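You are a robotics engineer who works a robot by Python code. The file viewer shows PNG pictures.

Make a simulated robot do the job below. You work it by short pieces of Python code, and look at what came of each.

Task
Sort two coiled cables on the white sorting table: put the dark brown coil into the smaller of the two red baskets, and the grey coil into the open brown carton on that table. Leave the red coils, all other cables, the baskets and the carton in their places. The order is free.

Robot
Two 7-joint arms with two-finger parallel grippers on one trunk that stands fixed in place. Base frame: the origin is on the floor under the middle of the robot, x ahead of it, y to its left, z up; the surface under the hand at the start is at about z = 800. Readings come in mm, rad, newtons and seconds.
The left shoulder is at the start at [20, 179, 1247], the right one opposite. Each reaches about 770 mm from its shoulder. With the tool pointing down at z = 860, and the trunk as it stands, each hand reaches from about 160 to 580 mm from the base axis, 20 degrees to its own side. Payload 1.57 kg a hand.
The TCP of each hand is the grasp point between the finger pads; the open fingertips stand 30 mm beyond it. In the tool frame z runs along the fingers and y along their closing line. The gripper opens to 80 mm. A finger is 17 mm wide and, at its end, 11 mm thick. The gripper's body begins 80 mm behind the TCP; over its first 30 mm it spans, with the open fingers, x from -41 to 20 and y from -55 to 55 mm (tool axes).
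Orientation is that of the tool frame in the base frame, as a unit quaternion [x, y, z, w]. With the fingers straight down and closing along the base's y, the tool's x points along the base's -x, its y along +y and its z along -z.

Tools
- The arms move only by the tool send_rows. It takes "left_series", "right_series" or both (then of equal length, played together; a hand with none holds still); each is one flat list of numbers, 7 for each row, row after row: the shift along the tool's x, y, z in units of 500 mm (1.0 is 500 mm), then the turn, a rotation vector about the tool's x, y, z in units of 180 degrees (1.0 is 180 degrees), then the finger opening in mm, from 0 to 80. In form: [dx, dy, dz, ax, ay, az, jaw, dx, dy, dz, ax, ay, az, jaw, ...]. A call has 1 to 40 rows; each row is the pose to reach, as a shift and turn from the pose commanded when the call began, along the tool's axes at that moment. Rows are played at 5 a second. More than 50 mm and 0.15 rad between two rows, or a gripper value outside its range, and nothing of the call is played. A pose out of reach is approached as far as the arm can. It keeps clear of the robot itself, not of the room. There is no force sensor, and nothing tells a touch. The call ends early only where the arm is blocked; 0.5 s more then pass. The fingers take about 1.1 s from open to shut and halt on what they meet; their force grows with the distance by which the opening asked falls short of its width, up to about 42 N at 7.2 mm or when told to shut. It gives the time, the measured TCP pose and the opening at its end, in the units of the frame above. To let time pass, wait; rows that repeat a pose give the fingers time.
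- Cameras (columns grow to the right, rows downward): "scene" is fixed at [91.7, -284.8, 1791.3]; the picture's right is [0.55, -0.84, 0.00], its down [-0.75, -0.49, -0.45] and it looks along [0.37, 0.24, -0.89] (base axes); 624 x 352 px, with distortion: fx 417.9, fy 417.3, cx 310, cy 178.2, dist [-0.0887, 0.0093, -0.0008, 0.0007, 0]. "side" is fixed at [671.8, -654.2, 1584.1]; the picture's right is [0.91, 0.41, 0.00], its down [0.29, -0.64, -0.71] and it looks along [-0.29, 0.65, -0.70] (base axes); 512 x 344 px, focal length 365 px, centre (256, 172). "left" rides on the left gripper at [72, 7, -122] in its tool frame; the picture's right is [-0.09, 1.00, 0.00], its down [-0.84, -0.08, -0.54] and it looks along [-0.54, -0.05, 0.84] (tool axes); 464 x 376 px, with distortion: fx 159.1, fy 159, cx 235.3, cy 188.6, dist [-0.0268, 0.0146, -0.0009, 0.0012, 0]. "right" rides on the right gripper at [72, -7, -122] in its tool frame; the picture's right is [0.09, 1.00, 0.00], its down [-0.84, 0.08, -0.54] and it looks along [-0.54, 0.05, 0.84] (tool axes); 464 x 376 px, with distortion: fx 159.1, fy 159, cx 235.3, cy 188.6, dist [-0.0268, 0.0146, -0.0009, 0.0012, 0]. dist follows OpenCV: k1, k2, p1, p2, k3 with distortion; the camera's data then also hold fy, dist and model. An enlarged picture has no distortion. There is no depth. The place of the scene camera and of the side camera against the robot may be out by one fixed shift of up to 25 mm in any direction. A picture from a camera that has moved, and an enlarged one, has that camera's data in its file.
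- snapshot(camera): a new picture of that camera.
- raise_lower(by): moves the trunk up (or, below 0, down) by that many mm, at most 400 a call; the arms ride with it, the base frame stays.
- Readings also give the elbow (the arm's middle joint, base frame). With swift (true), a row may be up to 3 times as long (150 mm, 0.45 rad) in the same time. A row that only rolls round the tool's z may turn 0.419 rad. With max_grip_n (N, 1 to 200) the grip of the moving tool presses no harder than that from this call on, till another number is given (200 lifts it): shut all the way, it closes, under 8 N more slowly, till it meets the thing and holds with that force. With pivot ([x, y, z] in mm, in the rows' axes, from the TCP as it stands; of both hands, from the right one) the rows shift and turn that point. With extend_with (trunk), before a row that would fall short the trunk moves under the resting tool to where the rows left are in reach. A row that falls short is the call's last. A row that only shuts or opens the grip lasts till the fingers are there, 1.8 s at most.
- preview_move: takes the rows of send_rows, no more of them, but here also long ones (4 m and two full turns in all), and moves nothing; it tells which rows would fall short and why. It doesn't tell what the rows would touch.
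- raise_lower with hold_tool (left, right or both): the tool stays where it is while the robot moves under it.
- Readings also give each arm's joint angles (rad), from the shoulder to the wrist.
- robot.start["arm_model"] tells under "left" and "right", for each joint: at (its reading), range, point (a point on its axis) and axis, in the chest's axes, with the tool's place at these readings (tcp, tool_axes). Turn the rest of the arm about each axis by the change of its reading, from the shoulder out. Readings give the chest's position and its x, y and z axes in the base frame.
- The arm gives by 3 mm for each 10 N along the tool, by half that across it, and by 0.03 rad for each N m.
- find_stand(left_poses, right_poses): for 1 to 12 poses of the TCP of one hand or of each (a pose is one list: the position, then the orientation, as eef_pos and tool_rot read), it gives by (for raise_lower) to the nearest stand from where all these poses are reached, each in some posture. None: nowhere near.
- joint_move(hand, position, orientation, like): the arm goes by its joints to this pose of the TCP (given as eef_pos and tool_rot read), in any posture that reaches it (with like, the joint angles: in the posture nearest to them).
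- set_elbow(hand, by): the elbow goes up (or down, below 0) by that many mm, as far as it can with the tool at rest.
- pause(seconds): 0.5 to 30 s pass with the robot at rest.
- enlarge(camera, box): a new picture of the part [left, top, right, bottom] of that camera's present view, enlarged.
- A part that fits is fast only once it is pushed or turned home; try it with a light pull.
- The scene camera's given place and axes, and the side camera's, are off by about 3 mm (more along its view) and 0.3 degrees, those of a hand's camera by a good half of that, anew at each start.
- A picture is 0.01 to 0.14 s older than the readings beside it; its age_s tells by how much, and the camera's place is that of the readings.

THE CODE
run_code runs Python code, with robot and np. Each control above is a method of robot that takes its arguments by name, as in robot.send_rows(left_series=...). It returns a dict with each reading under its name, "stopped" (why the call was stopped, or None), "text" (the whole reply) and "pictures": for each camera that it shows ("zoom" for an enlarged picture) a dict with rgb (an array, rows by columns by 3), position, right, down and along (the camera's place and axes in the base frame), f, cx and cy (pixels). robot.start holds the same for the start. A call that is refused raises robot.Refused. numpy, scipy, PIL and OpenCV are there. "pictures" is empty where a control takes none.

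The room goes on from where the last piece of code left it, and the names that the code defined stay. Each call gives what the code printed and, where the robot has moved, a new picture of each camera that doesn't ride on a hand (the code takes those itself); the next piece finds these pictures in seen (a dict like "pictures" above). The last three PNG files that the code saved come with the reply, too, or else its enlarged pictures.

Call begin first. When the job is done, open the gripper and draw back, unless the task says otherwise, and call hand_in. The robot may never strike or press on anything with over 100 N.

Request:
begin()

```text
The code runs in /workdir/runs/start0.
clock: 0.0
left_eef_pos: [454.1, 53.2, 1206.9]
left_tool_rot: [0.0, 1.0, 0.0, 0.0]
left_opening: 80.0
left_joint angles: [1.73, 0.311, -1.204, 1.279, 1.606, -2.011, 1.005]
left_elbow: [297.7, 241.2, 1303.1]
right_eef_pos: [403.0, -381.8, 1145.6]
right_tool_rot: [0.001, 1.0, 0.0, 0.0]
right_opening: 79.9
right_joint angles: [1.511, -0.176, 1.117, 1.515, -1.48, -2.011, -1.304]
right_elbow: [307.8, -154.4, 1242.0]
trunk travel left (down, up): [-300.0, 270.0]
chest position: [-0.7, 0.2, 1245.8]
chest axes: [[1.0, 0.0, 0.0], [0.0, 1.0, 0.0], [0.0, 0.0, 1.0]]
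at 0 s; pictures: scene, side
```

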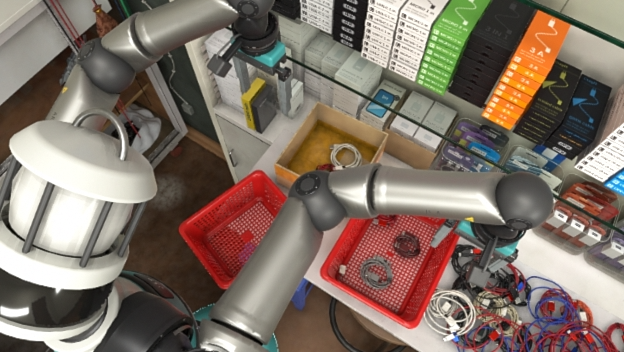

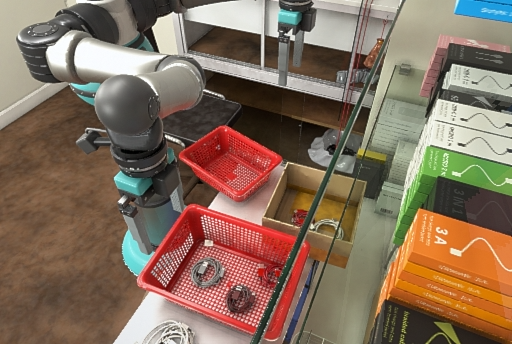

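```python
from PIL import Image
import cv2, json
print(robot.start.keys())
print(robot.start['arm_model'])
def save(p,name,s=1):
    im=Image.fromarray(p['rgb'])
    if s!=1: im=im.resize((im.width*s,im.height*s),Image.LANCZOS)
    im.save(name)
a=robot.enlarge(camera='side',box=[130,190,320,344]);save(a['pictures']['zoom'],'a.png')
b=robot.snapshot(camera='right');save(b['pictures']['right'],'b.png',2)
c=robot.snapshot(camera='left');save(c['pictures']['left'],'c.png',2)
print({k:v for k,v in b['pictures']['right'].items() if k!='rgb'})
print({k:v for k,v in a['pictures']['zoom'].items() if k!='rgb'})
```

```text
dict_keys(['stopped', 'text', 'clock', 'left_eef_pos', 'left_tool_rot', 'left_opening', 'left_joint angles', 'left_elbow', 'right_eef_pos', 'right_tool_rot', 'right_opening', 'right_joint angles', 'right_elbow', 'trunk travel left (down, up)', 'chest position', 'chest axes', 'pictures', 'arm_model'])
{'left': {'at': [1.73032, 0.31032, -1.20498, 1.28002, 1.60483, -2.0101, 1.00566], 'range': [[-1.15192, 2.96706], [-0.40143, 2.56563], [-2.56563, 2.56563], [0.03491, 2.51327], [-2.86234, 2.86234], [-2.00713, 2.00713], [-3.00197, 3.00197]], 'point': [[20.0, 113.2, 0.0], [20.0, 179.2, 0.0], [102.1, 205.9, 13.2], [300.1, 243.0, 55.3], [365.5, 192.7, 92.8], [454.1, 53.0, 170.5], [454.1, 53.0, 115.5]], 'axis': [[0.0, -1.0, 0.0], [-0.1588, 0.0, 0.9873], [-0.9402, -0.3053, -0.1512], [0.2562, -0.3407, -0.9046], [-0.4847, 0.7644, -0.4252], [-0.8446, -0.5355, 0.0001], [0.0002, 0.0, 1.0]], 'slides': [False, False, False, False, False, False, False], 'tcp': [454.1, 53.0, -39.5], 'tool_axes': [[-1.0, 0.0, 0.0002], [0.0, 1.0, 0.0], [-0.0002, 0.0, -1.0]]}, 'right': {'at': [1.51215, -0.17663, 1.11631, 1.51547, -1.48074, -2.0101, -1.30463], 'range': [[-1.15192, 2.96706], [-0.40143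, 2.56563], [-2.56563, 2.56563], [0.03491, 2.51327], [-2.86234, 2.86234], [-2.00713, 2.00713], [-3.00197, 3.00197]], 'point': [[20.0, -113.2, 0.0], [20.0, -179.2, 0.0], [105.9, -163.9, -5.0], [311.4, -153.1, -4.6], [359.3, -221.9, 29.6], [402.7, -381.5, 107.3], [402.7, -381.5, 52.3]], 'axis': [[0.0, -1.0, 0.0], [-0.0586, 0.0, -0.9983], [0.9827, 0.1758, -0.0576], [0.0244, -0.4322, -0.9015], [0.2374, -0.8734, 0.4252], [-0.965, -0.2624, -0.0001], [0.0001, 0.0001, -1.0]], 'slides': [False, False, False, False, False, False, False], 'tcp': [402.7, -381.5, -102.7], 'tool_axes': [[-1.0, 0.0007, -0.0001], [0.0007, 1.0, 0.0001], [0.0001, 0.0001, -1.0]]}}
{'position': array([ 331.4, -388.3, 1265.5]), 'right': array([-9.140e-02,  9.958e-01,  7.000e-04]), 'down': array([0.8374, 0.0764, 0.5413]), 'along': array([ 0.5389,  0.0501, -0.8408]), 'f': 159.1, 'cx': 235.3, 'cy': 188.6, 'fy': 159.0, 'dist': array([-0.0268,  0.0146, -0.0009,  0.0012,  0.    ]), 'model': 'radial', 'age_s': 0.101}
{'position': array([ 671.8, -654.2, 1584.1]), 'right': array([0.9126, 0.4088, 0.    ]), 'down': array([ 0.2875, -0.642 , -0.7108]), 'along': array([-0.2905,  0.6487, -0.7034]), 'f': 815.0, 'cx': 325.2, 'cy': -40.2, 'age_s': 0.091}
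at 0 s; pictures: a.png, b.png, c.png
```

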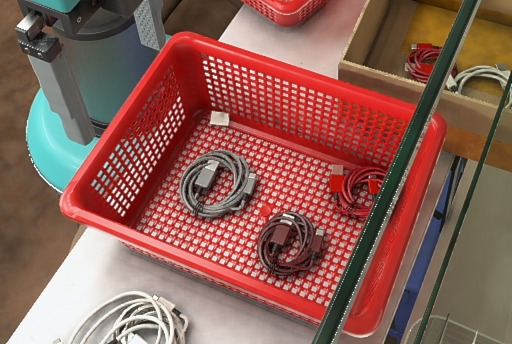

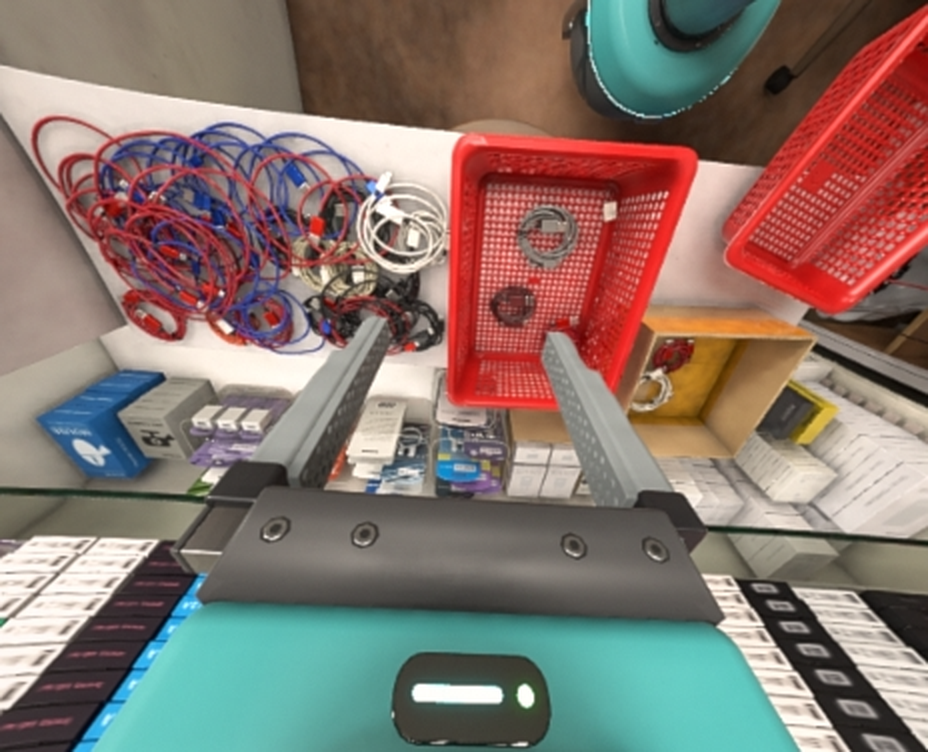

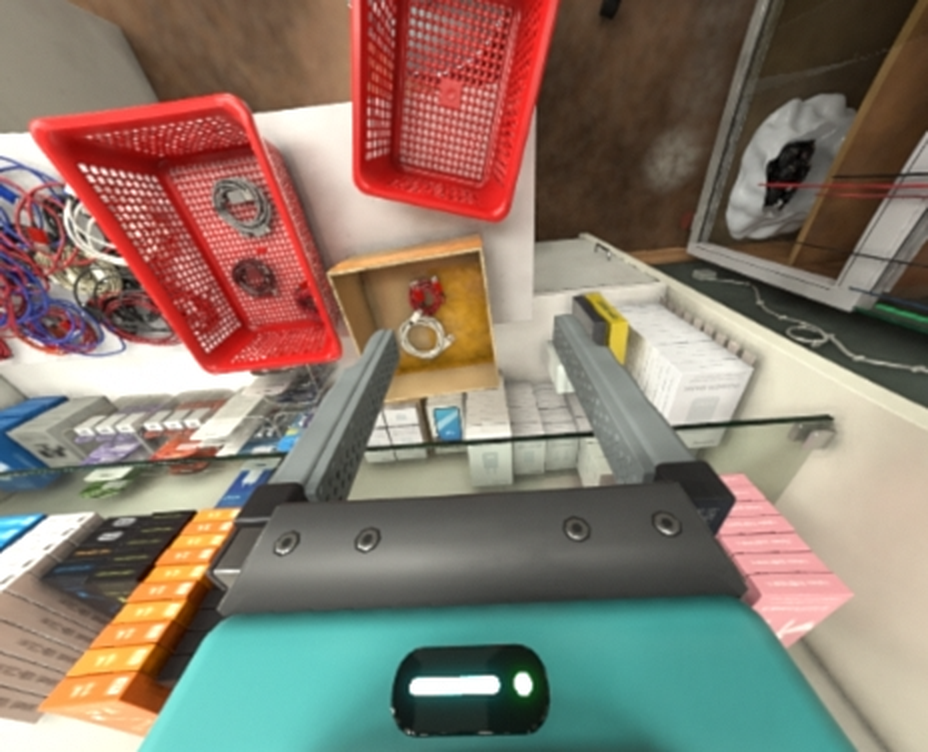

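```python
from scipy.spatial.transform import Rotation as Rot
def ray(p,u,v):
    f=p['f'];fy=p.get('fy',f)
    if p.get('dist') is not None:
        K=np.array([[f,0,p['cx']],[0,fy,p['cy']],[0,0,1.]])
        x,y=cv2.undistortPointsIter(np.array([[[u,v]]],float),K,np.array(p['dist'],float),None,None,(3,100,1e-9))[0,0]
    else: x=(u-p['cx'])/f;y=(v-p['cy'])/fy
    d=x*np.array(p['right'])+y*np.array(p['down'])+np.array(p['along'])
    return np.array(p['position'],float),d/np.linalg.norm(d)
def onz(p,u,v,z):
    o,d=ray(p,u,v);return o+d*(z-o[2])/d[2]
def tri(*obs):
    A=np.zeros((3,3));b=np.zeros(3);rs=[]
    for p,u,v in obs:
        o,d=ray(p,u,v);M=np.eye(3)-np.outer(d,d);A+=M;b+=M@o;rs.append((o,M))
    X=np.linalg.solve(A,b)
    return X.round(1),[round(float(np.linalg.norm(M@(X-o))),1) for o,M in rs]
def proj(p,X):
    X=np.atleast_2d(np.array(X,float))-np.array(p['position'])
    c=np.stack([X@p['right'],X@p['down'],X@p['along']],1)
    K=np.array([[p['f'],0,p['cx']],[0,p.get('fy',p['f']),p['cy']],[0,0,1.]])
    d=np.array(p['dist'],float) if p.get('dist') is not None else np.zeros(5)
    return cv2.projectPoints(c,np.zeros(3),np.zeros(3),K,d)[0][:,0]
S0=robot.start['pictures']['scene'];D0=robot.start['pictures']['side']
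R0=b['pictures']['right'];L0=c['pictures']['left'];A0=a['pictures']['zoom']
print('grey',tri((S0,376,273),(A0,217,184),(R0,273.5,118),(L0,121.5,103.5)))
print('brown',tri((S0,407,245),(A0,290,244),(R0,256.5,153),(L0,127,138.5)))
print('bigcorner near right',tri((S0,413,327),(A0,62,205),(R0,229,68),(L0,15,62)))
print('bigcorner near left',tri((S0,321,274),(A0,180,33),(R0,347,76),(L0,119,48)))
print('bigcorner far left',tri((A0,445,118),(L0,170,179)))
print('bigcorner far right',tri((A0,372,335),(R0,225,201),(L0,101,184)))
e=robot.enlarge(camera='side',box=[170,110,380,280]);E0=e['pictures']['zoom'];save(E0,'a.png',2)
e=robot.enlarge(camera='scene',box=[170,90,410,300]);F0=e['pictures']['zoom'];save(F0,'b.png',2)
e=robot.enlarge(camera='scene',box=[310,195,480,335]);G0=e['pictures']['zoom'];save(G0,'c.png',2)
```

```text
grey (array([ 386.9, -283.6,  797.4]), [5.9, 7.9, 8.7, 5.4])
brown (array([ 488.1, -313.5,  800.4]), [5.3, 7.6, 8.4, 4.6])
bigcorner near right (array([ 298.5, -406.5,  890. ]), [2.2, 4.9, 5.0, 2.4])
bigcorner near left (array([ 289.5, -181.3,  889.7]), [5.0, 5.9, 7.8, 3.8])
bigcorner far left (array([ 597.4, -169.9,  894.7]), [9.5, 9.5])
bigcorner far right (array([ 604.9, -396.8,  897.4]), [7.2, 7.7, 2.7])
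at 0 s; pictures: a.png, b.png, c.png
```

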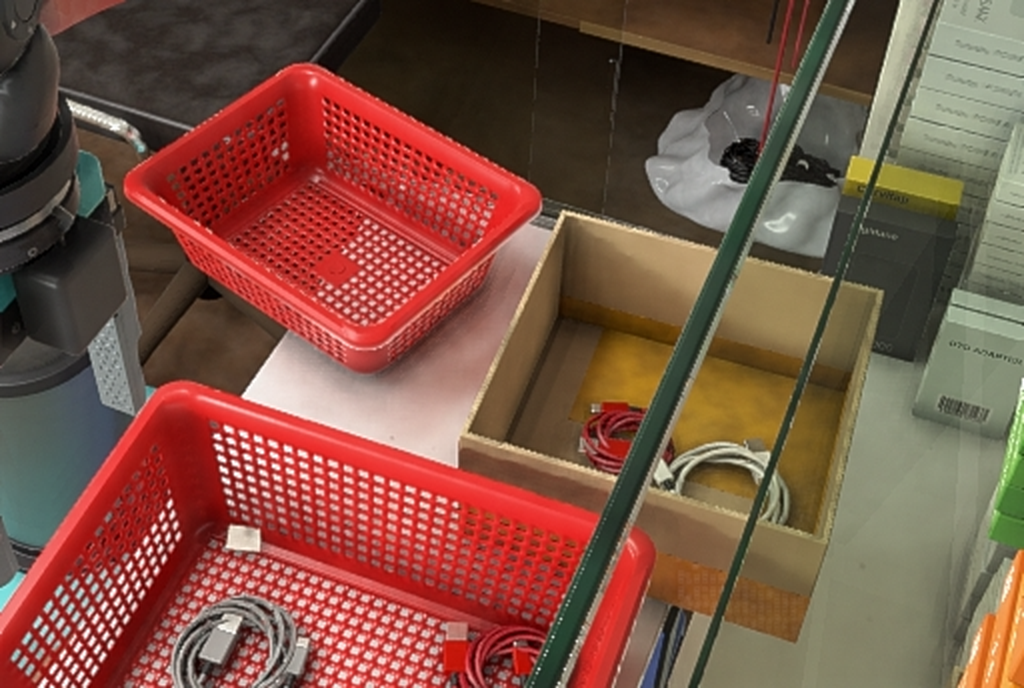

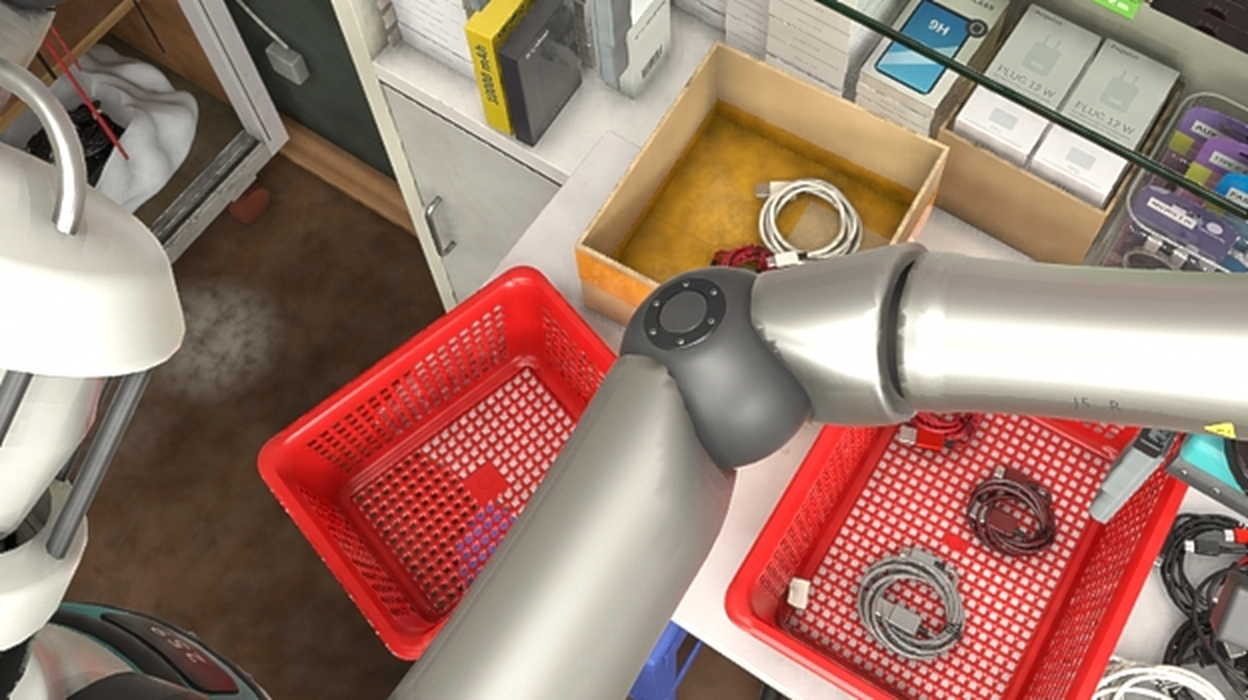

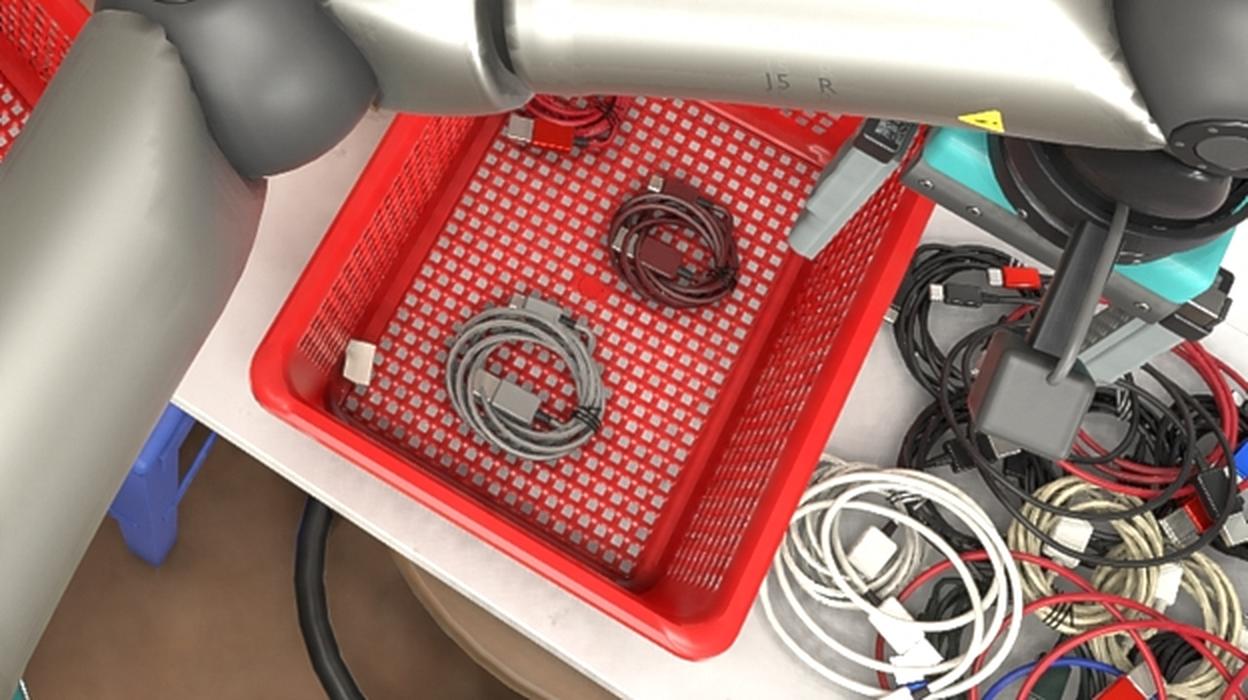

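```python
e=robot.enlarge(camera='left',box=[150,0,290,120]);LZ1=e['pictures']['zoom'];save(LZ1,'a.png',2)
e=robot.enlarge(camera='left',box=[150,110,290,230]);LZ2=e['pictures']['zoom'];save(LZ2,'b.png',2)
e=robot.enlarge(camera='right',box=[215,60,355,180]);RZ1=e['pictures']['zoom'];save(RZ1,'c.png',2)
print(LZ1['rgb'].shape,LZ2['rgb'].shape,RZ1['rgb'].shape)
```

```text
(380, 464, 3) (380, 464, 3) (380, 464, 3)
at 0 s; pictures: a.png, b.png, c.png
```

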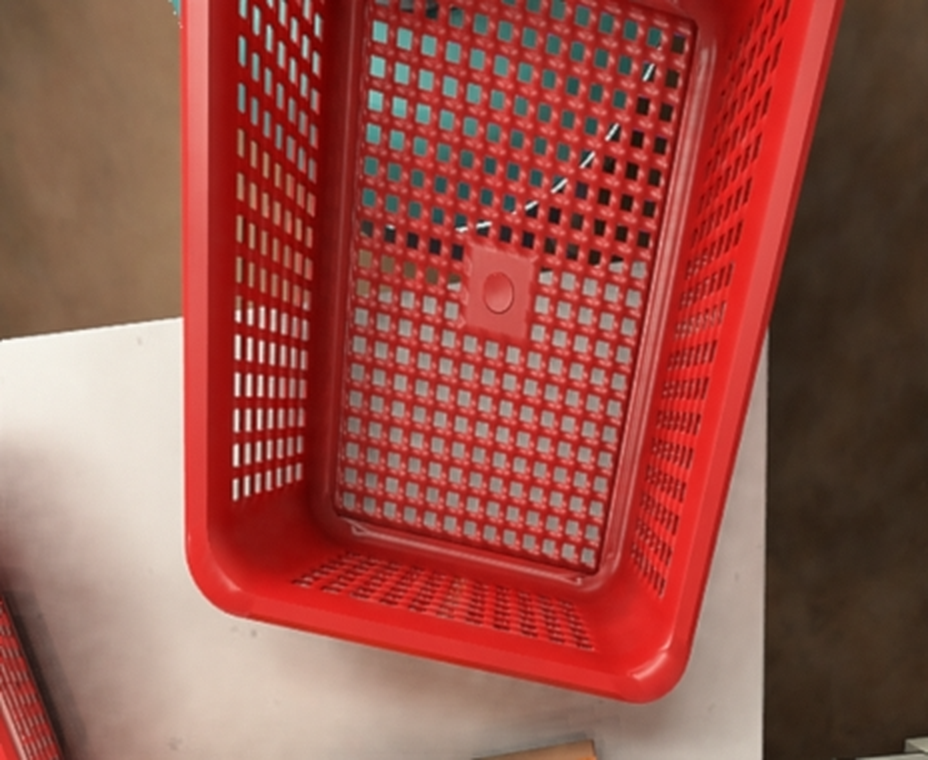

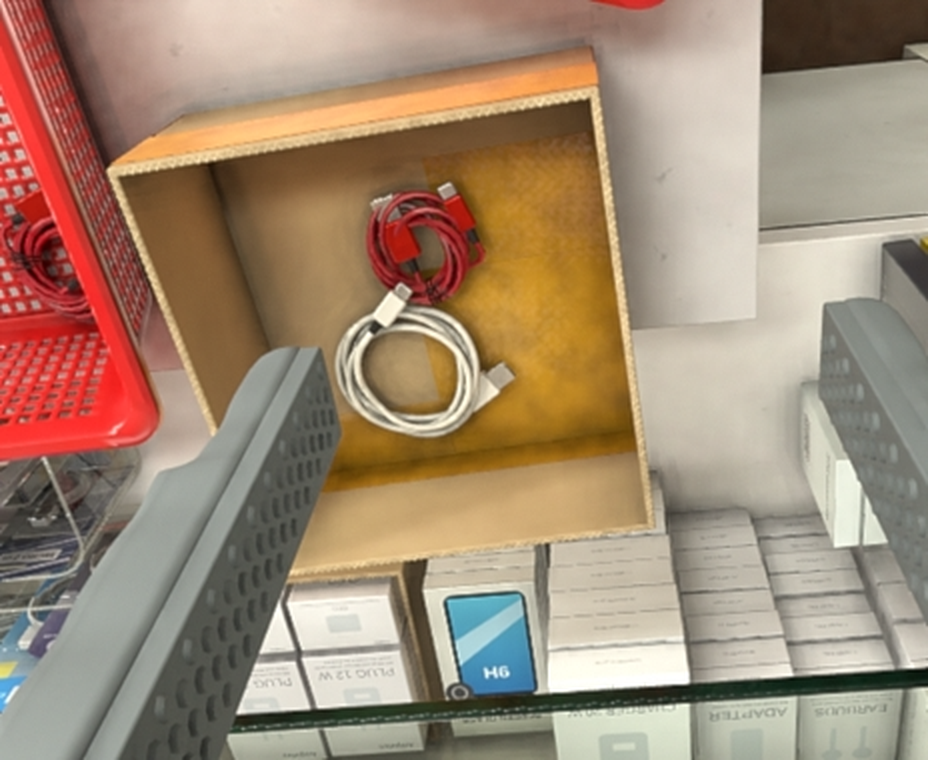

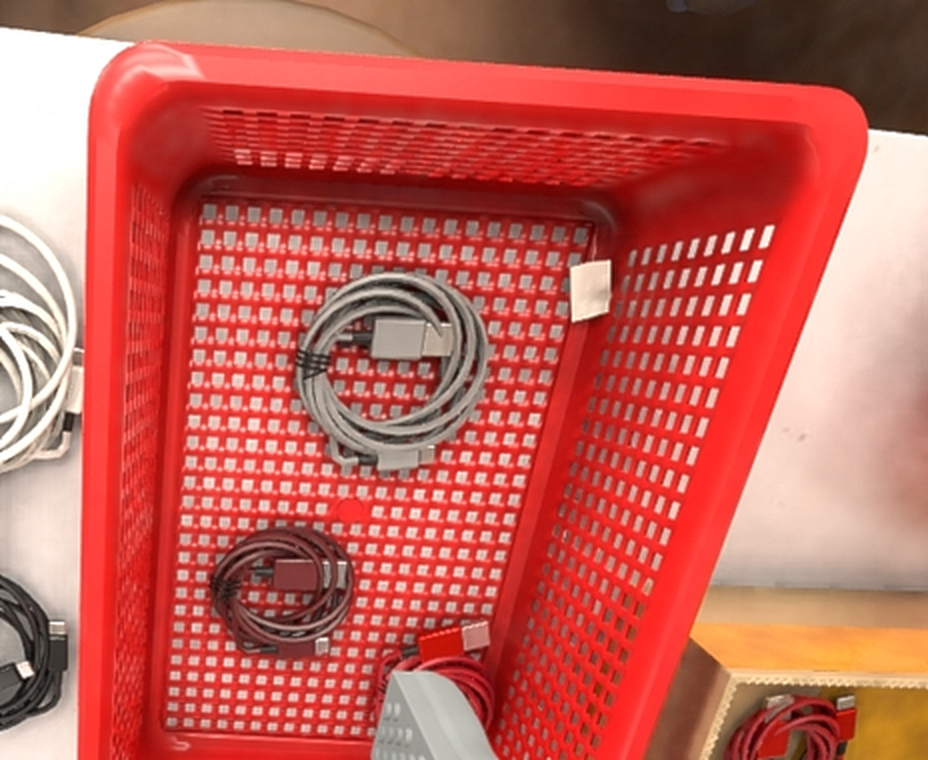

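```python
from scipy.optimize import least_squares
h=lambda p,x,y:(p,(x-.5)/2,(y-.5)/2)
pts={
'cNR':[h(LZ2,112,168),h(E0,461,440),h(RZ1,727,672)],
'cNL':[h(LZ2,598,88),h(E0,563,213),h(F0,577,245)],
'cFL':[h(LZ2,652,527),h(E0,882,290),h(F0,717,43)],
'cFR':[h(E0,826,542),h(F0,947,146)],
'sdot':[h(LZ1,498,292),h(E0,337,267),h(F0,487,483)],
'bdot':[h(RZ1,349,510),h(G0,590,288),(A0,267,211)],
'tag':[h(RZ1,590,290),h(G0,359,361),h(E0,243,538)],
'gusb':[h(RZ1,397,339),h(G0,516,401),(A0,206,177)],
'busb':[h(RZ1,296,574),h(G0,660,258),(A0,280,235)],
'rusb':[h(RZ1,475,635),h(G0,520,129),(A0,337,171)],
'wusb':[h(LZ2,500,376),h(F0,763,189),h(E0,755,445)],
'cred':[h(LZ2,447,190),h(RZ1,845,703),h(E0,596,408)],
}
def kind(p):
    q=np.array(p['position'])
    if np.linalg.norm(q-[91.7,-284.8,1791.3])<1: return 0
    if np.linalg.norm(q-[671.8,-654.2,1584.1])<1: return 1
    return 2
names=list(pts)
def res(x):
    r=[]
    for i,n in enumerate(names):
        X=x[6+3*i:9+3*i]
        for p,u,v in pts[n]:
            o,d=ray(p,u,v);k=kind(p)
            if k<2:o=o+x[3*k:3*k+3]
            w=X-o;r+=list(w-d*(w@d))
    return np.array(r+list(x[:6]*0.03))
x0=np.concatenate([np.zeros(6)]+[tri(*pts[n])[0] for n in names])
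s=least_squares(res,x0);print(s.x[:6].round(1),np.abs(s.fun).max(),s.fun.std())
for i,n in enumerate(names):print(n,s.x[6+3*i:9+3*i].round(1))
OFF=[s.x[:3].copy(),s.x[3:6].copy()]
def fix(p):
    k=kind(p)
    if k==2:return p
    q=dict(p);q['position']=np.array(p['position'])+OFF[k];return q
```

```text
[ 7.6  7.4 13.8 15.5  6.4 12.1] 1.332146370874625 0.4484310759216293
cNR [ 477.6 -141.5  896.3]
cNL [464.1  65.9 898.8]
cFL [679.7  78.7 900.7]
cFR [ 693.9 -126.3  900. ]
sdot [296.5  41.  799.7]
bdot [ 455.  -282.5  794.6]
tag [ 354.7 -204.4  804.3]
gusb [ 380.  -279.2  806.5]
busb [ 483.4 -305.2  807.2]
rusb [ 506.7 -211.5  804.2]
wusb [632.1   0.  805.9]
cred [524.2 -14.1 806.8]
at 0 s; pictures: none, as the robot has not moved
```

```python
save(S0,'a.png',2);save(D0,'b.png',2)
def plane(p,a,b):
    p=fix(p);o,d1=ray(p,*a);_,d2=ray(p,*b);n=np.cross(d1,d2);n/=np.linalg.norm(n);return n,n@o
def line2(P1,P2):
    out=[]
    for y in (-500,-300,0,200):
        A=np.array([[P1[0][0],P1[0][2]],[P2[0][0],P2[0][2]]]);bb=np.array([P1[1]-P1[0][1]*y,P2[1]-P2[0][1]*y])
        x,z=np.linalg.solve(A,bb);out.append((round(x),y,round(z)))
    return out
Pl=plane(LZ2,(240/2,724/2),(920/2,678/2))
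Ps=plane(F0,(830/2,3/2),(1245/2,208/2))
Pthin=plane(E0,(938/2,3/2),(696/2,685/2))
Pthick=plane(E0,(838/2,3/2),(540/2,685/2))
print('L-scene',line2(Pl,Ps));print('L-thin',line2(Pl,Pthin));print('L-thick',line2(Pl,Pthick));print('scene-thin',line2(Ps,Pthin))
```

```text
L-scene [(682, -500, 1021), (672, -300, 1032), (656, 0, 1048), (645, 200, 1058)]
L-thin [(660, -500, 1044), (660, -300, 1044), (661, 0, 1043), (661, 200, 1042)]
L-thick [(610, -500, 1096), (610, -300, 1095), (610, 0, 1095), (610, 200, 1094)]
scene-thin [(660, -500, 1051), (660, -300, 1047), (660, 0, 1042), (661, 200, 1038)]
at 0 s; pictures: a.png, b.png
```

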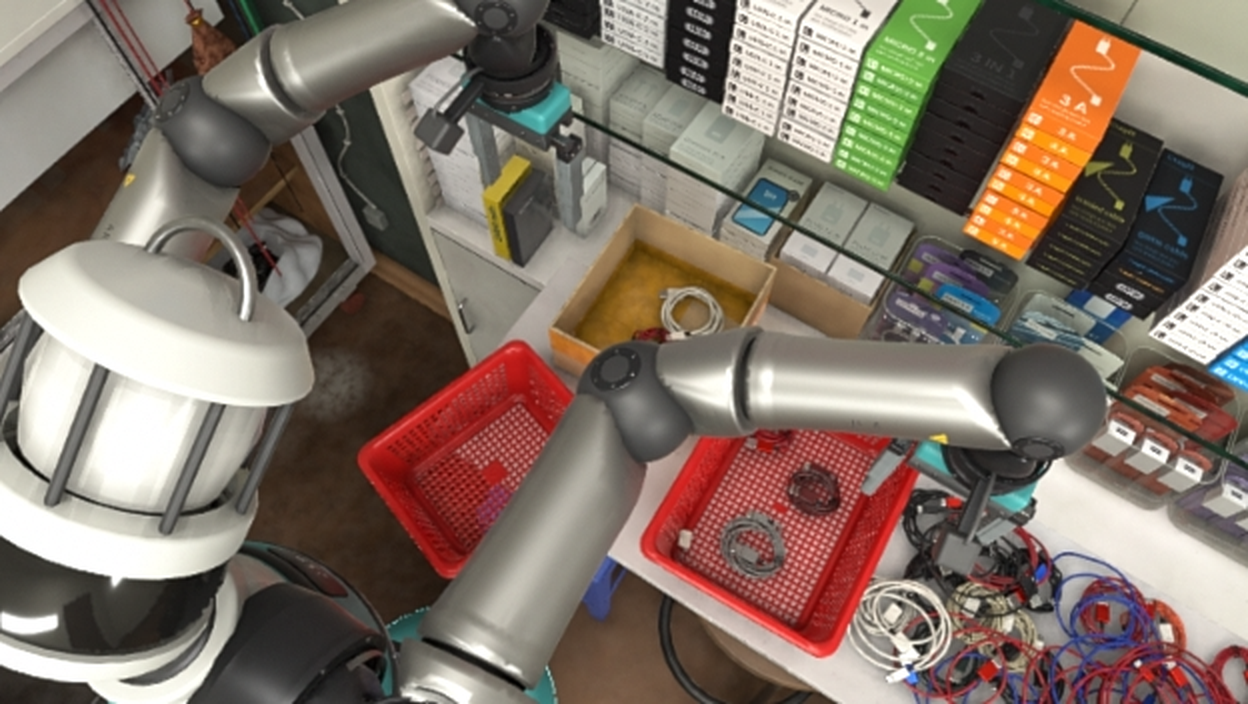

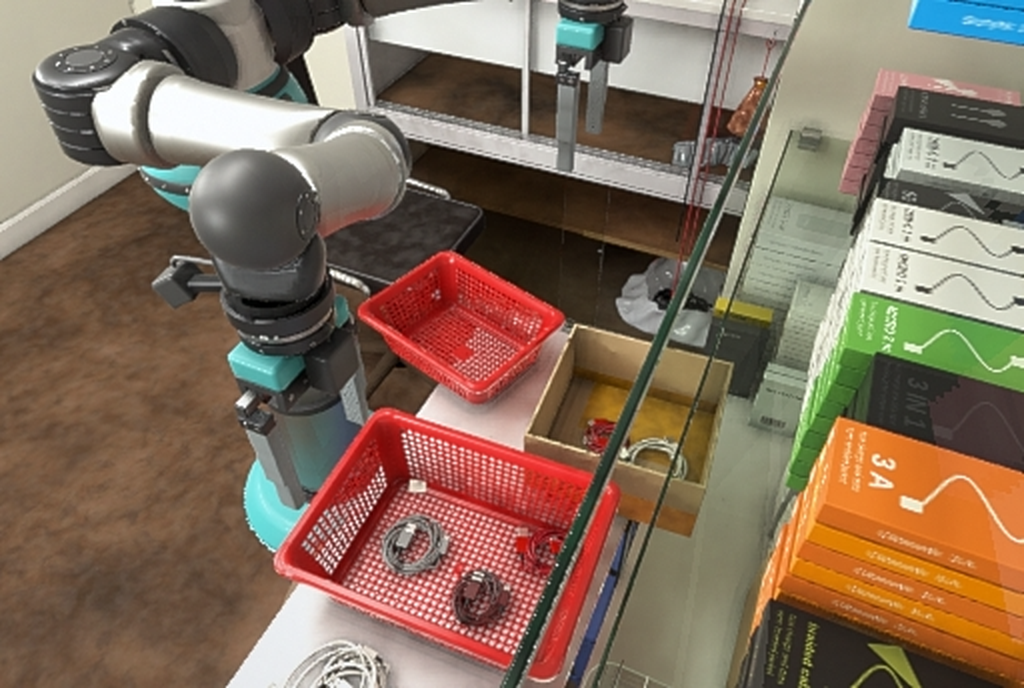

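```python
def ortho(p,x0,x1,y0,y1,z,s=4,grid=20):
    p=fix(p)
    xs=np.arange(x1,x0,-1/s);ys=np.arange(y1,y0,-1/s)
    X,Y=np.meshgrid(xs,ys,indexing='ij')
    uv=proj(p,np.stack([X.ravel(),Y.ravel(),np.full(X.size,z)],1)).reshape(*X.shape,2).astype(np.float32)
    im=cv2.remap(p['rgb'],uv[...,0],uv[...,1],cv2.INTER_CUBIC)
    ov=im.copy()
    for x in range(int(np.ceil(x0/grid))*grid,int(x1)+1,grid):
        r=int((x1-x)*s);cv2.line(ov,(0,r),(im.shape[1],r),(0,255,255),1)
    for y in range(int(np.ceil(y0/grid))*grid,int(y1)+1,grid):
        c=int((y1-y)*s);cv2.line(ov,(c,0),(c,im.shape[0]),(0,255,255),1)
    im=cv2.addWeighted(im,.65,ov,.35,0)
    for x in range(int(np.ceil(x0/grid))*grid,int(x1)+1,grid):
        cv2.putText(im,str(x),(0,int((x1-x)*s)),0,.45,(0,255,0),1)
    for y in range(int(np.ceil(y0/grid))*grid,int(y1)+1,grid):
        cv2.putText(im,str(y),(int((y1-y)*s),12),0,.45,(0,255,0),1)
    return im
Image.fromarray(ortho(LZ2,450,710,-160,100,800,3)).save('a.png')
Image.fromarray(ortho(LZ1,180,440,-80,160,798,3)).save('b.png')
Image.fromarray(ortho(RZ1,320,590,-390,-170,803,4)).save('c.png')
for n,p,u,v in [('sFL',LZ1,680,690),('sFR',LZ1,195,600)]:print(n,onz(p,u/2,v/2,880))
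print(tri(h(LZ1,675,692),h(fix(E0),541,203),h(fix(F0),520,266)))
print(tri(h(LZ1,200,595),h(fix(E0),358,347)))
print(tri(h(fix(E0),305,65),h(fix(F0),260,460)))
print(tri(h(fix(E0),126,185),h(fix(F0),400,657)))
```

```text
sFL [435.36727819 101.76518551 880.        ]
sFR [386.97278031 -83.11976111 880.        ]
(array([436.8, 101.1, 869.4]), [0.6, 1.5, 1.9])
(array([382.5, -83.6, 875.3]), [3.1, 3.1])
(array([208.1, 164.6, 875.6]), [1.8, 1.8])
(array([152.6,  -7.2, 870.3]), [0.7, 0.7])
at 0 s; pictures: a.png, b.png, c.png
```

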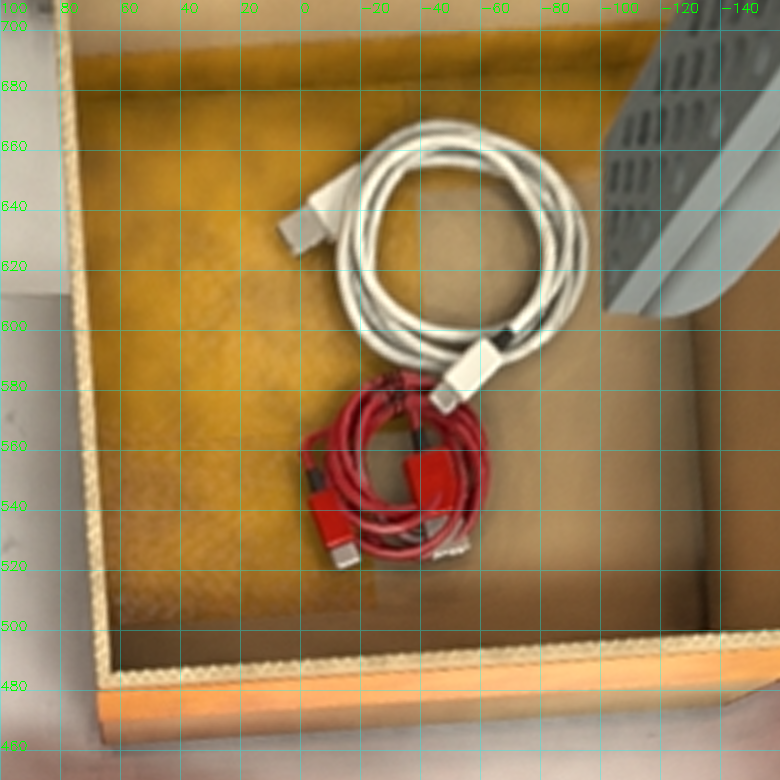

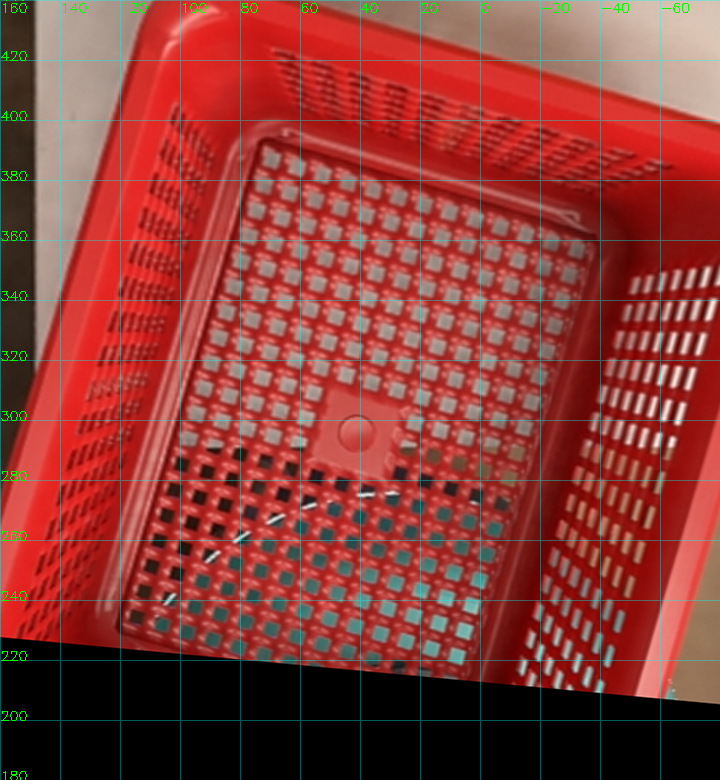

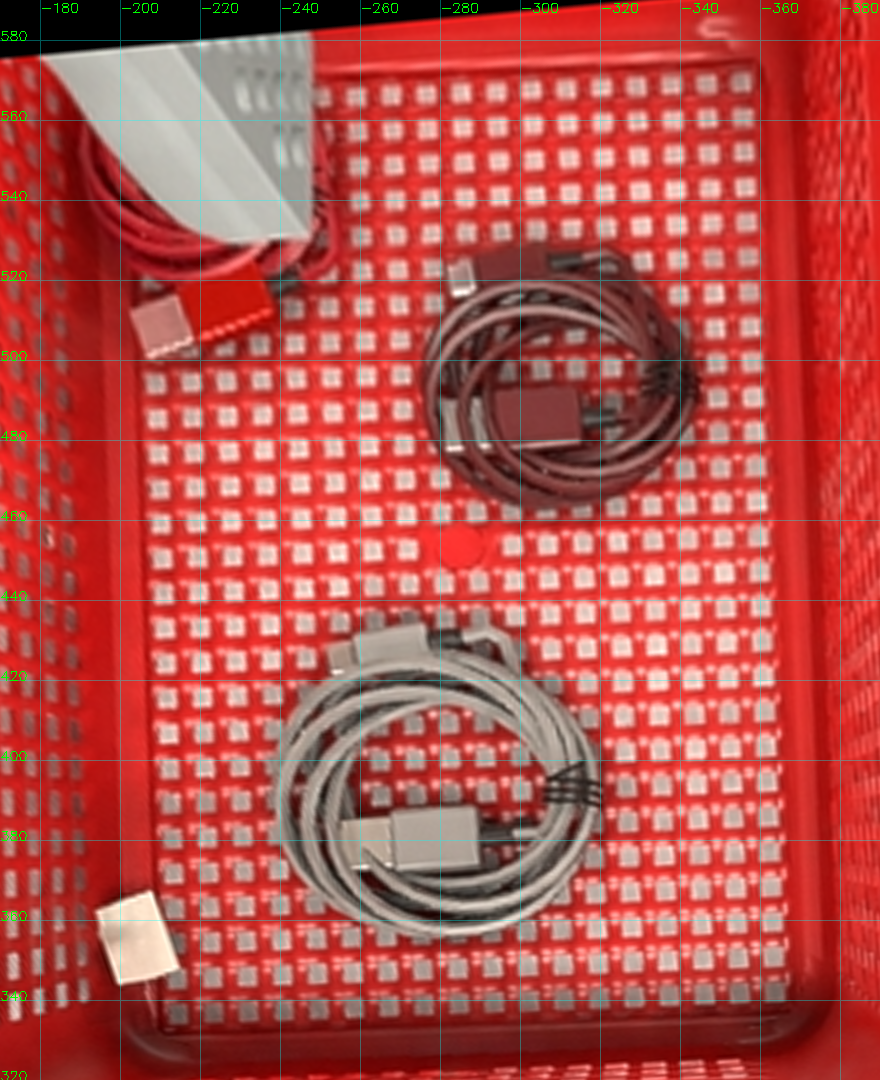

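```python
from scipy.spatial.transform import Slerp
ST=dict(robot.start)
JAW={'left':80,'right':80}
def upd(r):
    for k,v in r.items():
        if k not in('pictures',):ST[k]=v
    return r
def Rdown(yaw,tilt=None):
    R=Rot.from_euler('z',yaw,degrees=True)*Rot.from_quat([0,1,0,0])
    if tilt is not None:R=Rot.from_rotvec(np.radians(tilt))*R
    return R
def cur(hd):return np.array(ST[hd+'_eef_pos'],float),Rot.from_quat(ST[hd+'_tool_rot'])
def rows_for(hd,wps,step=30,astep=0.11,jaw=None):
    p0,R0_=cur(hd);rows=[];pp,RR=p0,R0_
    j=JAW[hd] if jaw is None else jaw
    for p,R in wps:
        p=np.array(p,float);R=RR if R is None else R
        ang=(RR.inv()*R).magnitude()
        n=max(1,int(np.ceil(max(np.linalg.norm(p-pp)/step,ang/astep))))
        sl=Slerp([0,1],Rot.concatenate([RR,R]))
        for i in range(1,n+1):
            t=i/n;q=pp+(p-pp)*t
            rows.append(list(R0_.inv().apply(q-p0)/500)+list((R0_.inv()*sl(t)).as_rotvec()/np.pi)+[j])
        pp,RR=p,R
    return rows
def flat(rows):return [float(x) for r in rows for x in r]
def show(hd):
    p,R=cur(hd);print(hd,p,'rot',np.degrees((R*Rdown(0).inv()).as_rotvec()).round(1),'open',ST[hd+'_opening'],'elbow',ST[hd+'_elbow'],'q',ST[hd+'_joint angles'],'chest',ST['chest position'],'stopped',ST['stopped'])
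def go(hd,wps,step=30,astep=0.11,jaw=None,**kw):
    rows=rows_for(hd,wps,step,astep,jaw)
    if jaw is not None:JAW[hd]=jaw
    assert len(rows)<=40,len(rows)
    r=upd(robot.send_rows(**{hd+'_series':flat(rows)},**kw));show(hd);return r
def pv(hd,wps,step=60,astep=0.2):
    r=robot.preview_move(**{hd+'_series':flat(rows_for(hd,wps,step,astep))});print(r['text'][:900])
def grip(hd,j,n=1,**kw):
    JAW[hd]=j;r=upd(robot.send_rows(**{hd+'_series':[0,0,0,0,0,0,j]*n},**kw));show(hd);return r
pv('left',[((400,260,1180),Rdown(0))])
pv('right',[((396,-312,1000),Rdown(0)),((396,-312,828),None),((396,-312,980),None),((553,-99,980),Rdown(90)),((553,-99,830),None)])
pv('right',[((496,-310,1000),Rdown(90)),((496,-310,828),None),((496,-310,980),None),((337,28,980),Rdown(-17)),((337,28,830),None)])
```

```text
every row is in reach
right hand would fall short: row 20 (row 20: the arm is stretched; short by 37.0 mm and 0.0 rad; the last pose is in reach with the trunk moved by -50.0 mm; with extend_with the robot looks for a place from which the rows are in reach)
right hand would fall short: row 18, 19, 20, 21, 22, 23, 24, 25, 26, 27 (row 18: joint 2, 3 at its end (1 is at the shoulder); short by 38.0 mm and 0.175 rad; another posture of the arm reaches the last pose; with extend_with the robot looks for a place from which the rows are in reach)
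at 0 s; pictures: scene, side
```

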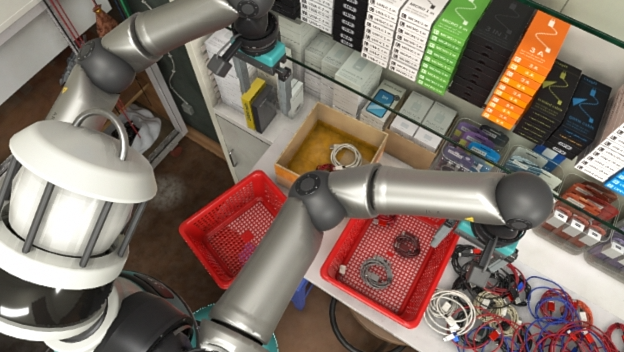

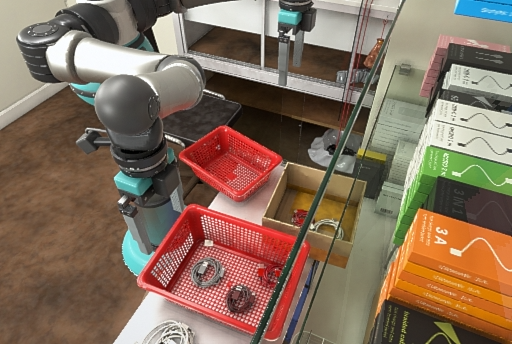

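```python
go('left',[((420,240,1200),Rdown(0))])
AM=robot.start['arm_model']
def fk(hd,q,chest):
    m=AM[hd];R=np.eye(3);t=np.zeros(3);P=[]
    for i in range(7):
        pt=np.array(m['point'][i]);ax=np.array(m['axis'][i]);ax=ax/np.linalg.norm(ax)
        P.append(R@pt+t+chest)
        Ri=Rot.from_rotvec(ax*(q[i]-m['at'][i])).as_matrix()
        t=t+R@(pt-Ri@pt);R=R@Ri
    return R@np.array(m['tcp'])+t+chest,Rot.from_matrix(R@np.array(m['tool_axes']).T),P
print(fk('left',ST['left_joint angles'],np.array(ST['chest position']))[0])
def iks(hd,p,R,cz,n=25,seed=0):
    rg=np.array(AM[hd]['range']);rs=np.random.RandomState(seed);out=[];ch=np.array([0,0,cz])
    for k in range(n):
        q0=rs.uniform(rg[:,0]*.8,rg[:,1]*.8);q0=np.clip(q0,rg[:,0]+.01,rg[:,1]-.01)
        def f(q):
            a,b_,_=fk(hd,q,ch);return np.r_[a-p,(b_*R.inv()).as_rotvec()*300]
        s=least_squares(f,q0,bounds=(rg[:,0],rg[:,1]),max_nfev=60)
        if s.cost<.5:out.append((s.x.round(2),fk(hd,s.x,ch)[2][3].round()))
    return out
for q,e in sorted(iks('right',np.array([396,-312,1020]),Rdown(0),1166),key=lambda a:a[1][1]):print(q,e)
```

```text
left [ 419.7  240.1 1198.7] rot [-0.1  0.  -0.1] open 80.0 elbow [208.8, 389.7, 1326.1] q [1.965, 0.89, -1.583, 1.569, 1.826, -1.861, 0.714] chest [0.4, -0.2, 1246.6] stopped None
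[ 421.04679685  240.35736695 1199.28017863]
[ 1.41  1.13 -1.14  1.74 -1.59  1.86 -2.55] [ 166. -432. 1154.]
[ 1.28  1.1  -0.96  1.74  1.49 -1.93  0.59] [ 171. -428. 1137.]
[ 1.21  1.08 -0.86  1.74  1.46 -1.97  0.58] [ 173. -425. 1127.]
[ 1.2   1.08 -0.86  1.74  1.46 -1.98  0.58] [ 173. -425. 1127.]
[ 1.18  1.06 -0.82  1.74  1.44 -2.    0.58] [ 175. -424. 1122.]
[ 1.16  1.06 -0.79  1.75  1.43 -2.01  0.58] [ 175. -423. 1120.]
[ 1.17  1.06 -0.81  1.74  1.44 -2.    0.58] [ 175. -423. 1122.]
[-0.61  2.26  0.42  1.74  2.1  -1.21  0.43] [ 152. -396. 1311.]
[ 2.37 -0.22  2.42  1.74  0.75  1.    2.22] [ 237. -135. 1357.]
at 2 s; pictures: scene, side
```

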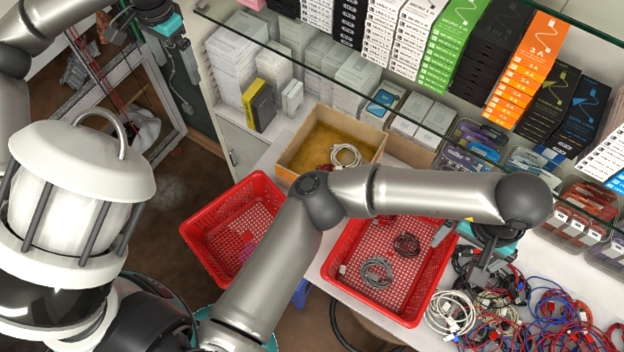

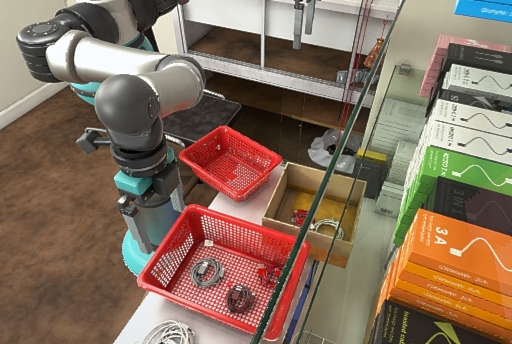

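```python
tgt=np.array([380,-312,1100.])
sol=[s for s in iks('right',tgt,Rdown(0),1246,30) if s[1][1]<-300 and s[0][5]<0]
for s_ in sol:print(s_)
qt=min(sol,key=lambda s:abs(s[0][2]+1.25))[0]
q0=np.array(ST['right_joint angles'])
for t in np.linspace(0,1,11):
    p,R,P=fk('right',q0+(qt-q0)*t,np.array([0,0,1246]));print(round(t,1),p.round(),R.apply([0,0,1]).round(2),P[3].round(),P[5].round())
```

```text
(array([ 1.25,  1.15, -0.95,  1.82,  1.52, -1.92,  0.62]), array([ 158., -436., 1218.]))
(array([-0.53,  2.25,  0.35,  1.82,  2.09, -1.19,  0.45]), array([ 140., -400., 1397.]))
(array([ 1.29,  1.16, -0.99,  1.82,  1.54, -1.91,  0.62]), array([ 157., -437., 1222.]))
(array([ 1.15,  1.12, -0.81,  1.82,  1.48, -1.98,  0.62]), array([ 162., -432., 1205.]))
(array([ 1.15,  1.11, -0.8 ,  1.82,  1.48, -1.99,  0.62]), array([ 162., -431., 1204.]))
(array([ 1.31,  1.17, -1.02,  1.82,  1.55, -1.89,  0.62]), array([ 156., -437., 1225.]))
(array([-0.68,  2.09,  0.62,  1.82,  1.94, -1.36,  0.53]), array([ 138., -423., 1356.]))
(array([ 1.14,  1.11, -0.79,  1.82,  1.47, -1.99,  0.61]), array([ 162., -431., 1203.]))
(array([-0.61,  2.15,  0.51,  1.82,  1.99, -1.3 ,  0.5 ]), array([ 138., -416., 1371.]))
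(array([ 1.9 ,  1.21, -1.76,  1.82,  1.71, -1.66,  0.61]), array([ 144., -441., 1283.]))
0.0 [ 402. -382. 1143.] [ 0. -0. -1.] [ 311. -153. 1241.] [ 402. -382. 1353.]
0.1 [ 426. -435. 1203.] [ 0.27 -0.18 -0.95] [ 312. -189. 1240.] [ 369. -398. 1402.]
0.2 [ 441. -469. 1275.] [ 0.48 -0.34 -0.81] [ 309. -224. 1239.] [ 340. -397. 1444.]
0.3 [ 454. -476. 1344.] [ 0.63 -0.45 -0.63] [ 302. -258. 1237.] [ 320. -382. 1477.]
0.4 [ 468. -457. 1395.] [ 0.74 -0.47 -0.48] [ 291. -289. 1235.] [ 312. -358. 1496.]
0.5 [ 485. -419. 1414.] [ 0.81 -0.42 -0.41] [ 277. -319. 1233.] [ 315. -332. 1500.]
0.6 [ 502. -377. 1395.] [ 0.83 -0.33 -0.45] [ 259. -347. 1231.] [ 328. -308. 1489.]
0.7 [ 509. -342. 1340.] [ 0.78 -0.24 -0.58] [ 238. -374. 1229.] [ 345. -292. 1463.]
0.8 [ 494. -320. 1261.] [ 0.62 -0.16 -0.77] [ 214. -398. 1227.] [ 364. -287. 1422.]
0.9 [ 451. -313. 1174.] [ 0.35 -0.09 -0.93] [ 186. -419. 1225.] [ 377. -294. 1370.]
1.0 [ 380. -312. 1100.] [ 0.    0.01 -1.  ] [ 155. -438. 1225.] [ 379. -313. 1310.]
at 2 s; pictures: none, as the robot has not moved
```

```python
r=upd(robot.joint_move(hand='right',position=[380,-312,1100],orientation=[0,1,0,0],like=[1.5,1.19,-1.25,1.82,1.6,-1.8,0.62]));show('right');print(r['text'][:300])
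e=robot.enlarge(camera='right',box=[175,80,315,195]);RZ2=e['pictures']['zoom'];save(RZ2,'a.png',2)
```

```text
right [ 379.9 -312.2 1099.9] rot [0.2 0.  0.1] open 79.9 elbow [152.8, -439.4, 1240.7] q [1.414, 1.194, -1.173, 1.82, 1.581, -1.827, 0.614] chest [0.5, 0.1, 1250.1] stopped None
clock: 7.8
left_eef_pos: [421.2, 240.5, 1199.8]
left_tool_rot: [0.0, 1.0, 0.0, 0.0]
left_opening: 80.0
left_joint angles: [1.981, 0.892, -1.62, 1.576, 1.836, -1.84, 0.716]
left_elbow: [209.1, 384.9, 1330.2]
right_eef_pos: [379.9, -312.2, 1099.9]
right_tool_rot: [-0.001, 1.0, 0.002, 0.0]
right_openin
at 8 s; pictures: scene, side, a.png
```

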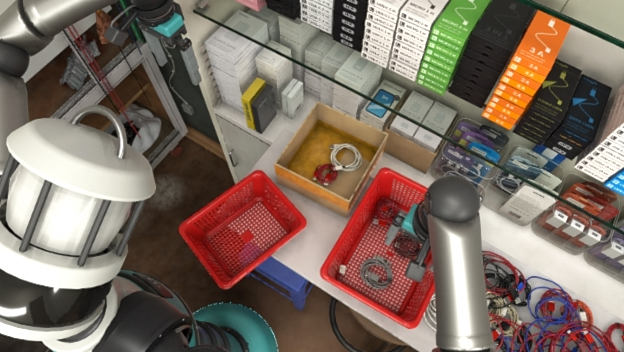

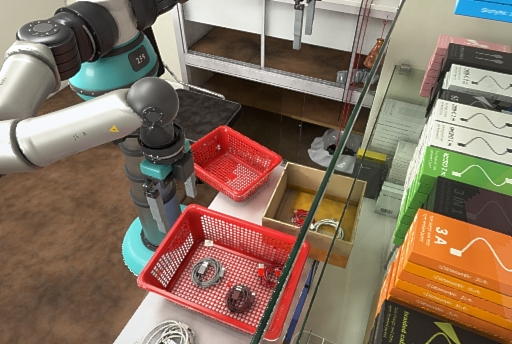

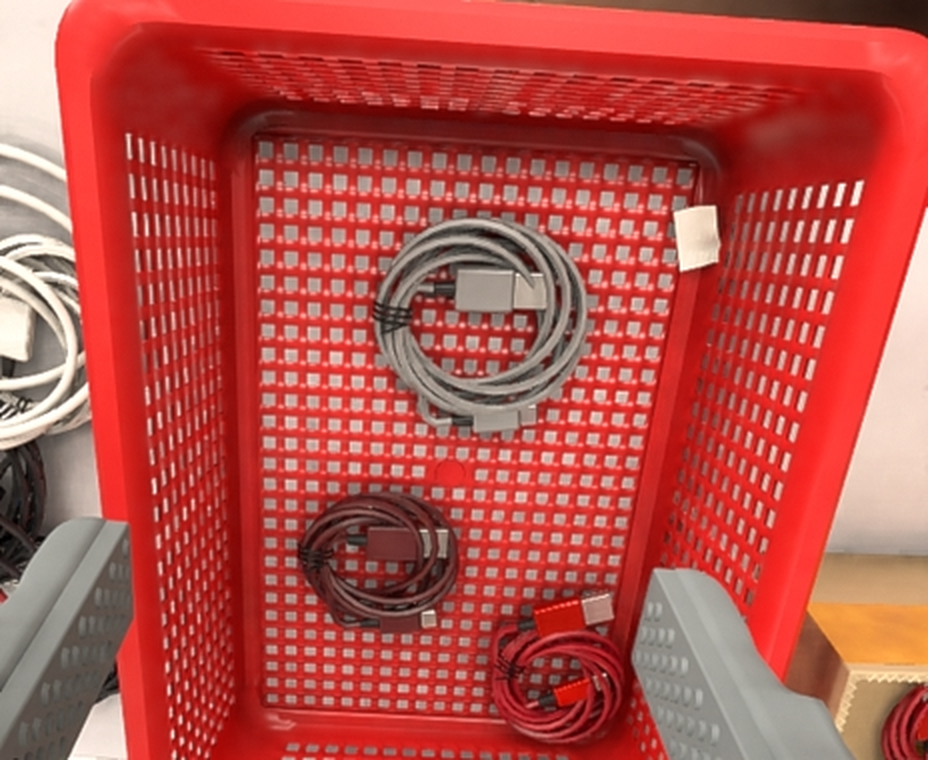

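```python
BASE_scene=seen['scene'];BASE_side=seen['side']
BASEZ=robot.enlarge(camera='scene',box=[170,90,470,335])['pictures']['zoom']
r=upd(robot.raise_lower(by=-80));show('right');show('left')
def zoom_at(cam,X,half=50):
    p=robot.snapshot(camera=cam)['pictures'][cam];u,v=proj(fix(p),X)[0];H,W=p['rgb'].shape[:2]
    hw=half;hh=half*H/W
    u=np.clip(u,hw,W-hw);v=np.clip(v,hh,H-hh)
    return robot.enlarge(camera=cam,box=[int(u-hw),int(v-hh),int(u+hw),int(v+hh)])['pictures']['zoom']
go('right',[((390,-285,950),Rdown(0))],step=20)
V1=zoom_at('right',[440,-290,800],70);save(V1,'a.png',2)
go('right',[((520,-285,950),Rdown(0))],step=20)
V2=zoom_at('right',[440,-290,800],90);save(V2,'b.png',2)
```

```text
right [ 380.7 -311.1 1020. ] rot [ 0.2 -0.1  0.2] open 79.9 elbow [150.1, -439.3, 1165.0] q [1.459, 1.196, -1.22, 1.819, 1.595, -1.817, 0.616] chest [0.4, -1.1, 1168.5] stopped None
left [ 419.7  241.  1122.1] rot [0. 0. 0.] open 80.0 elbow [209.0, 387.0, 1248.4] q [1.979, 0.888, -1.604, 1.569, 1.834, -1.852, 0.714] chest [0.4, -1.1, 1168.5] stopped None
right [ 389.3 -283.3  950. ] rot [-0.2  0.1 -0.2] open 79.9 elbow [161.7, -431.0, 1138.3] q [1.316, 1.138, -1.281, 1.845, 1.482, -1.658, 0.691] chest [0.3, -1.2, 1168.5] stopped None
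right [ 517.6 -288.   951.7] rot [-0.1  0.1 -0.1] open 79.9 elbow [256.2, -352.0, 1141.0] q [1.414, 0.714, -1.285, 1.073, 1.377, -1.676, 0.337] chest [0.2, -1.2, 1168.4] stopped None
at 12 s; pictures: scene, side, a.png, b.png
```

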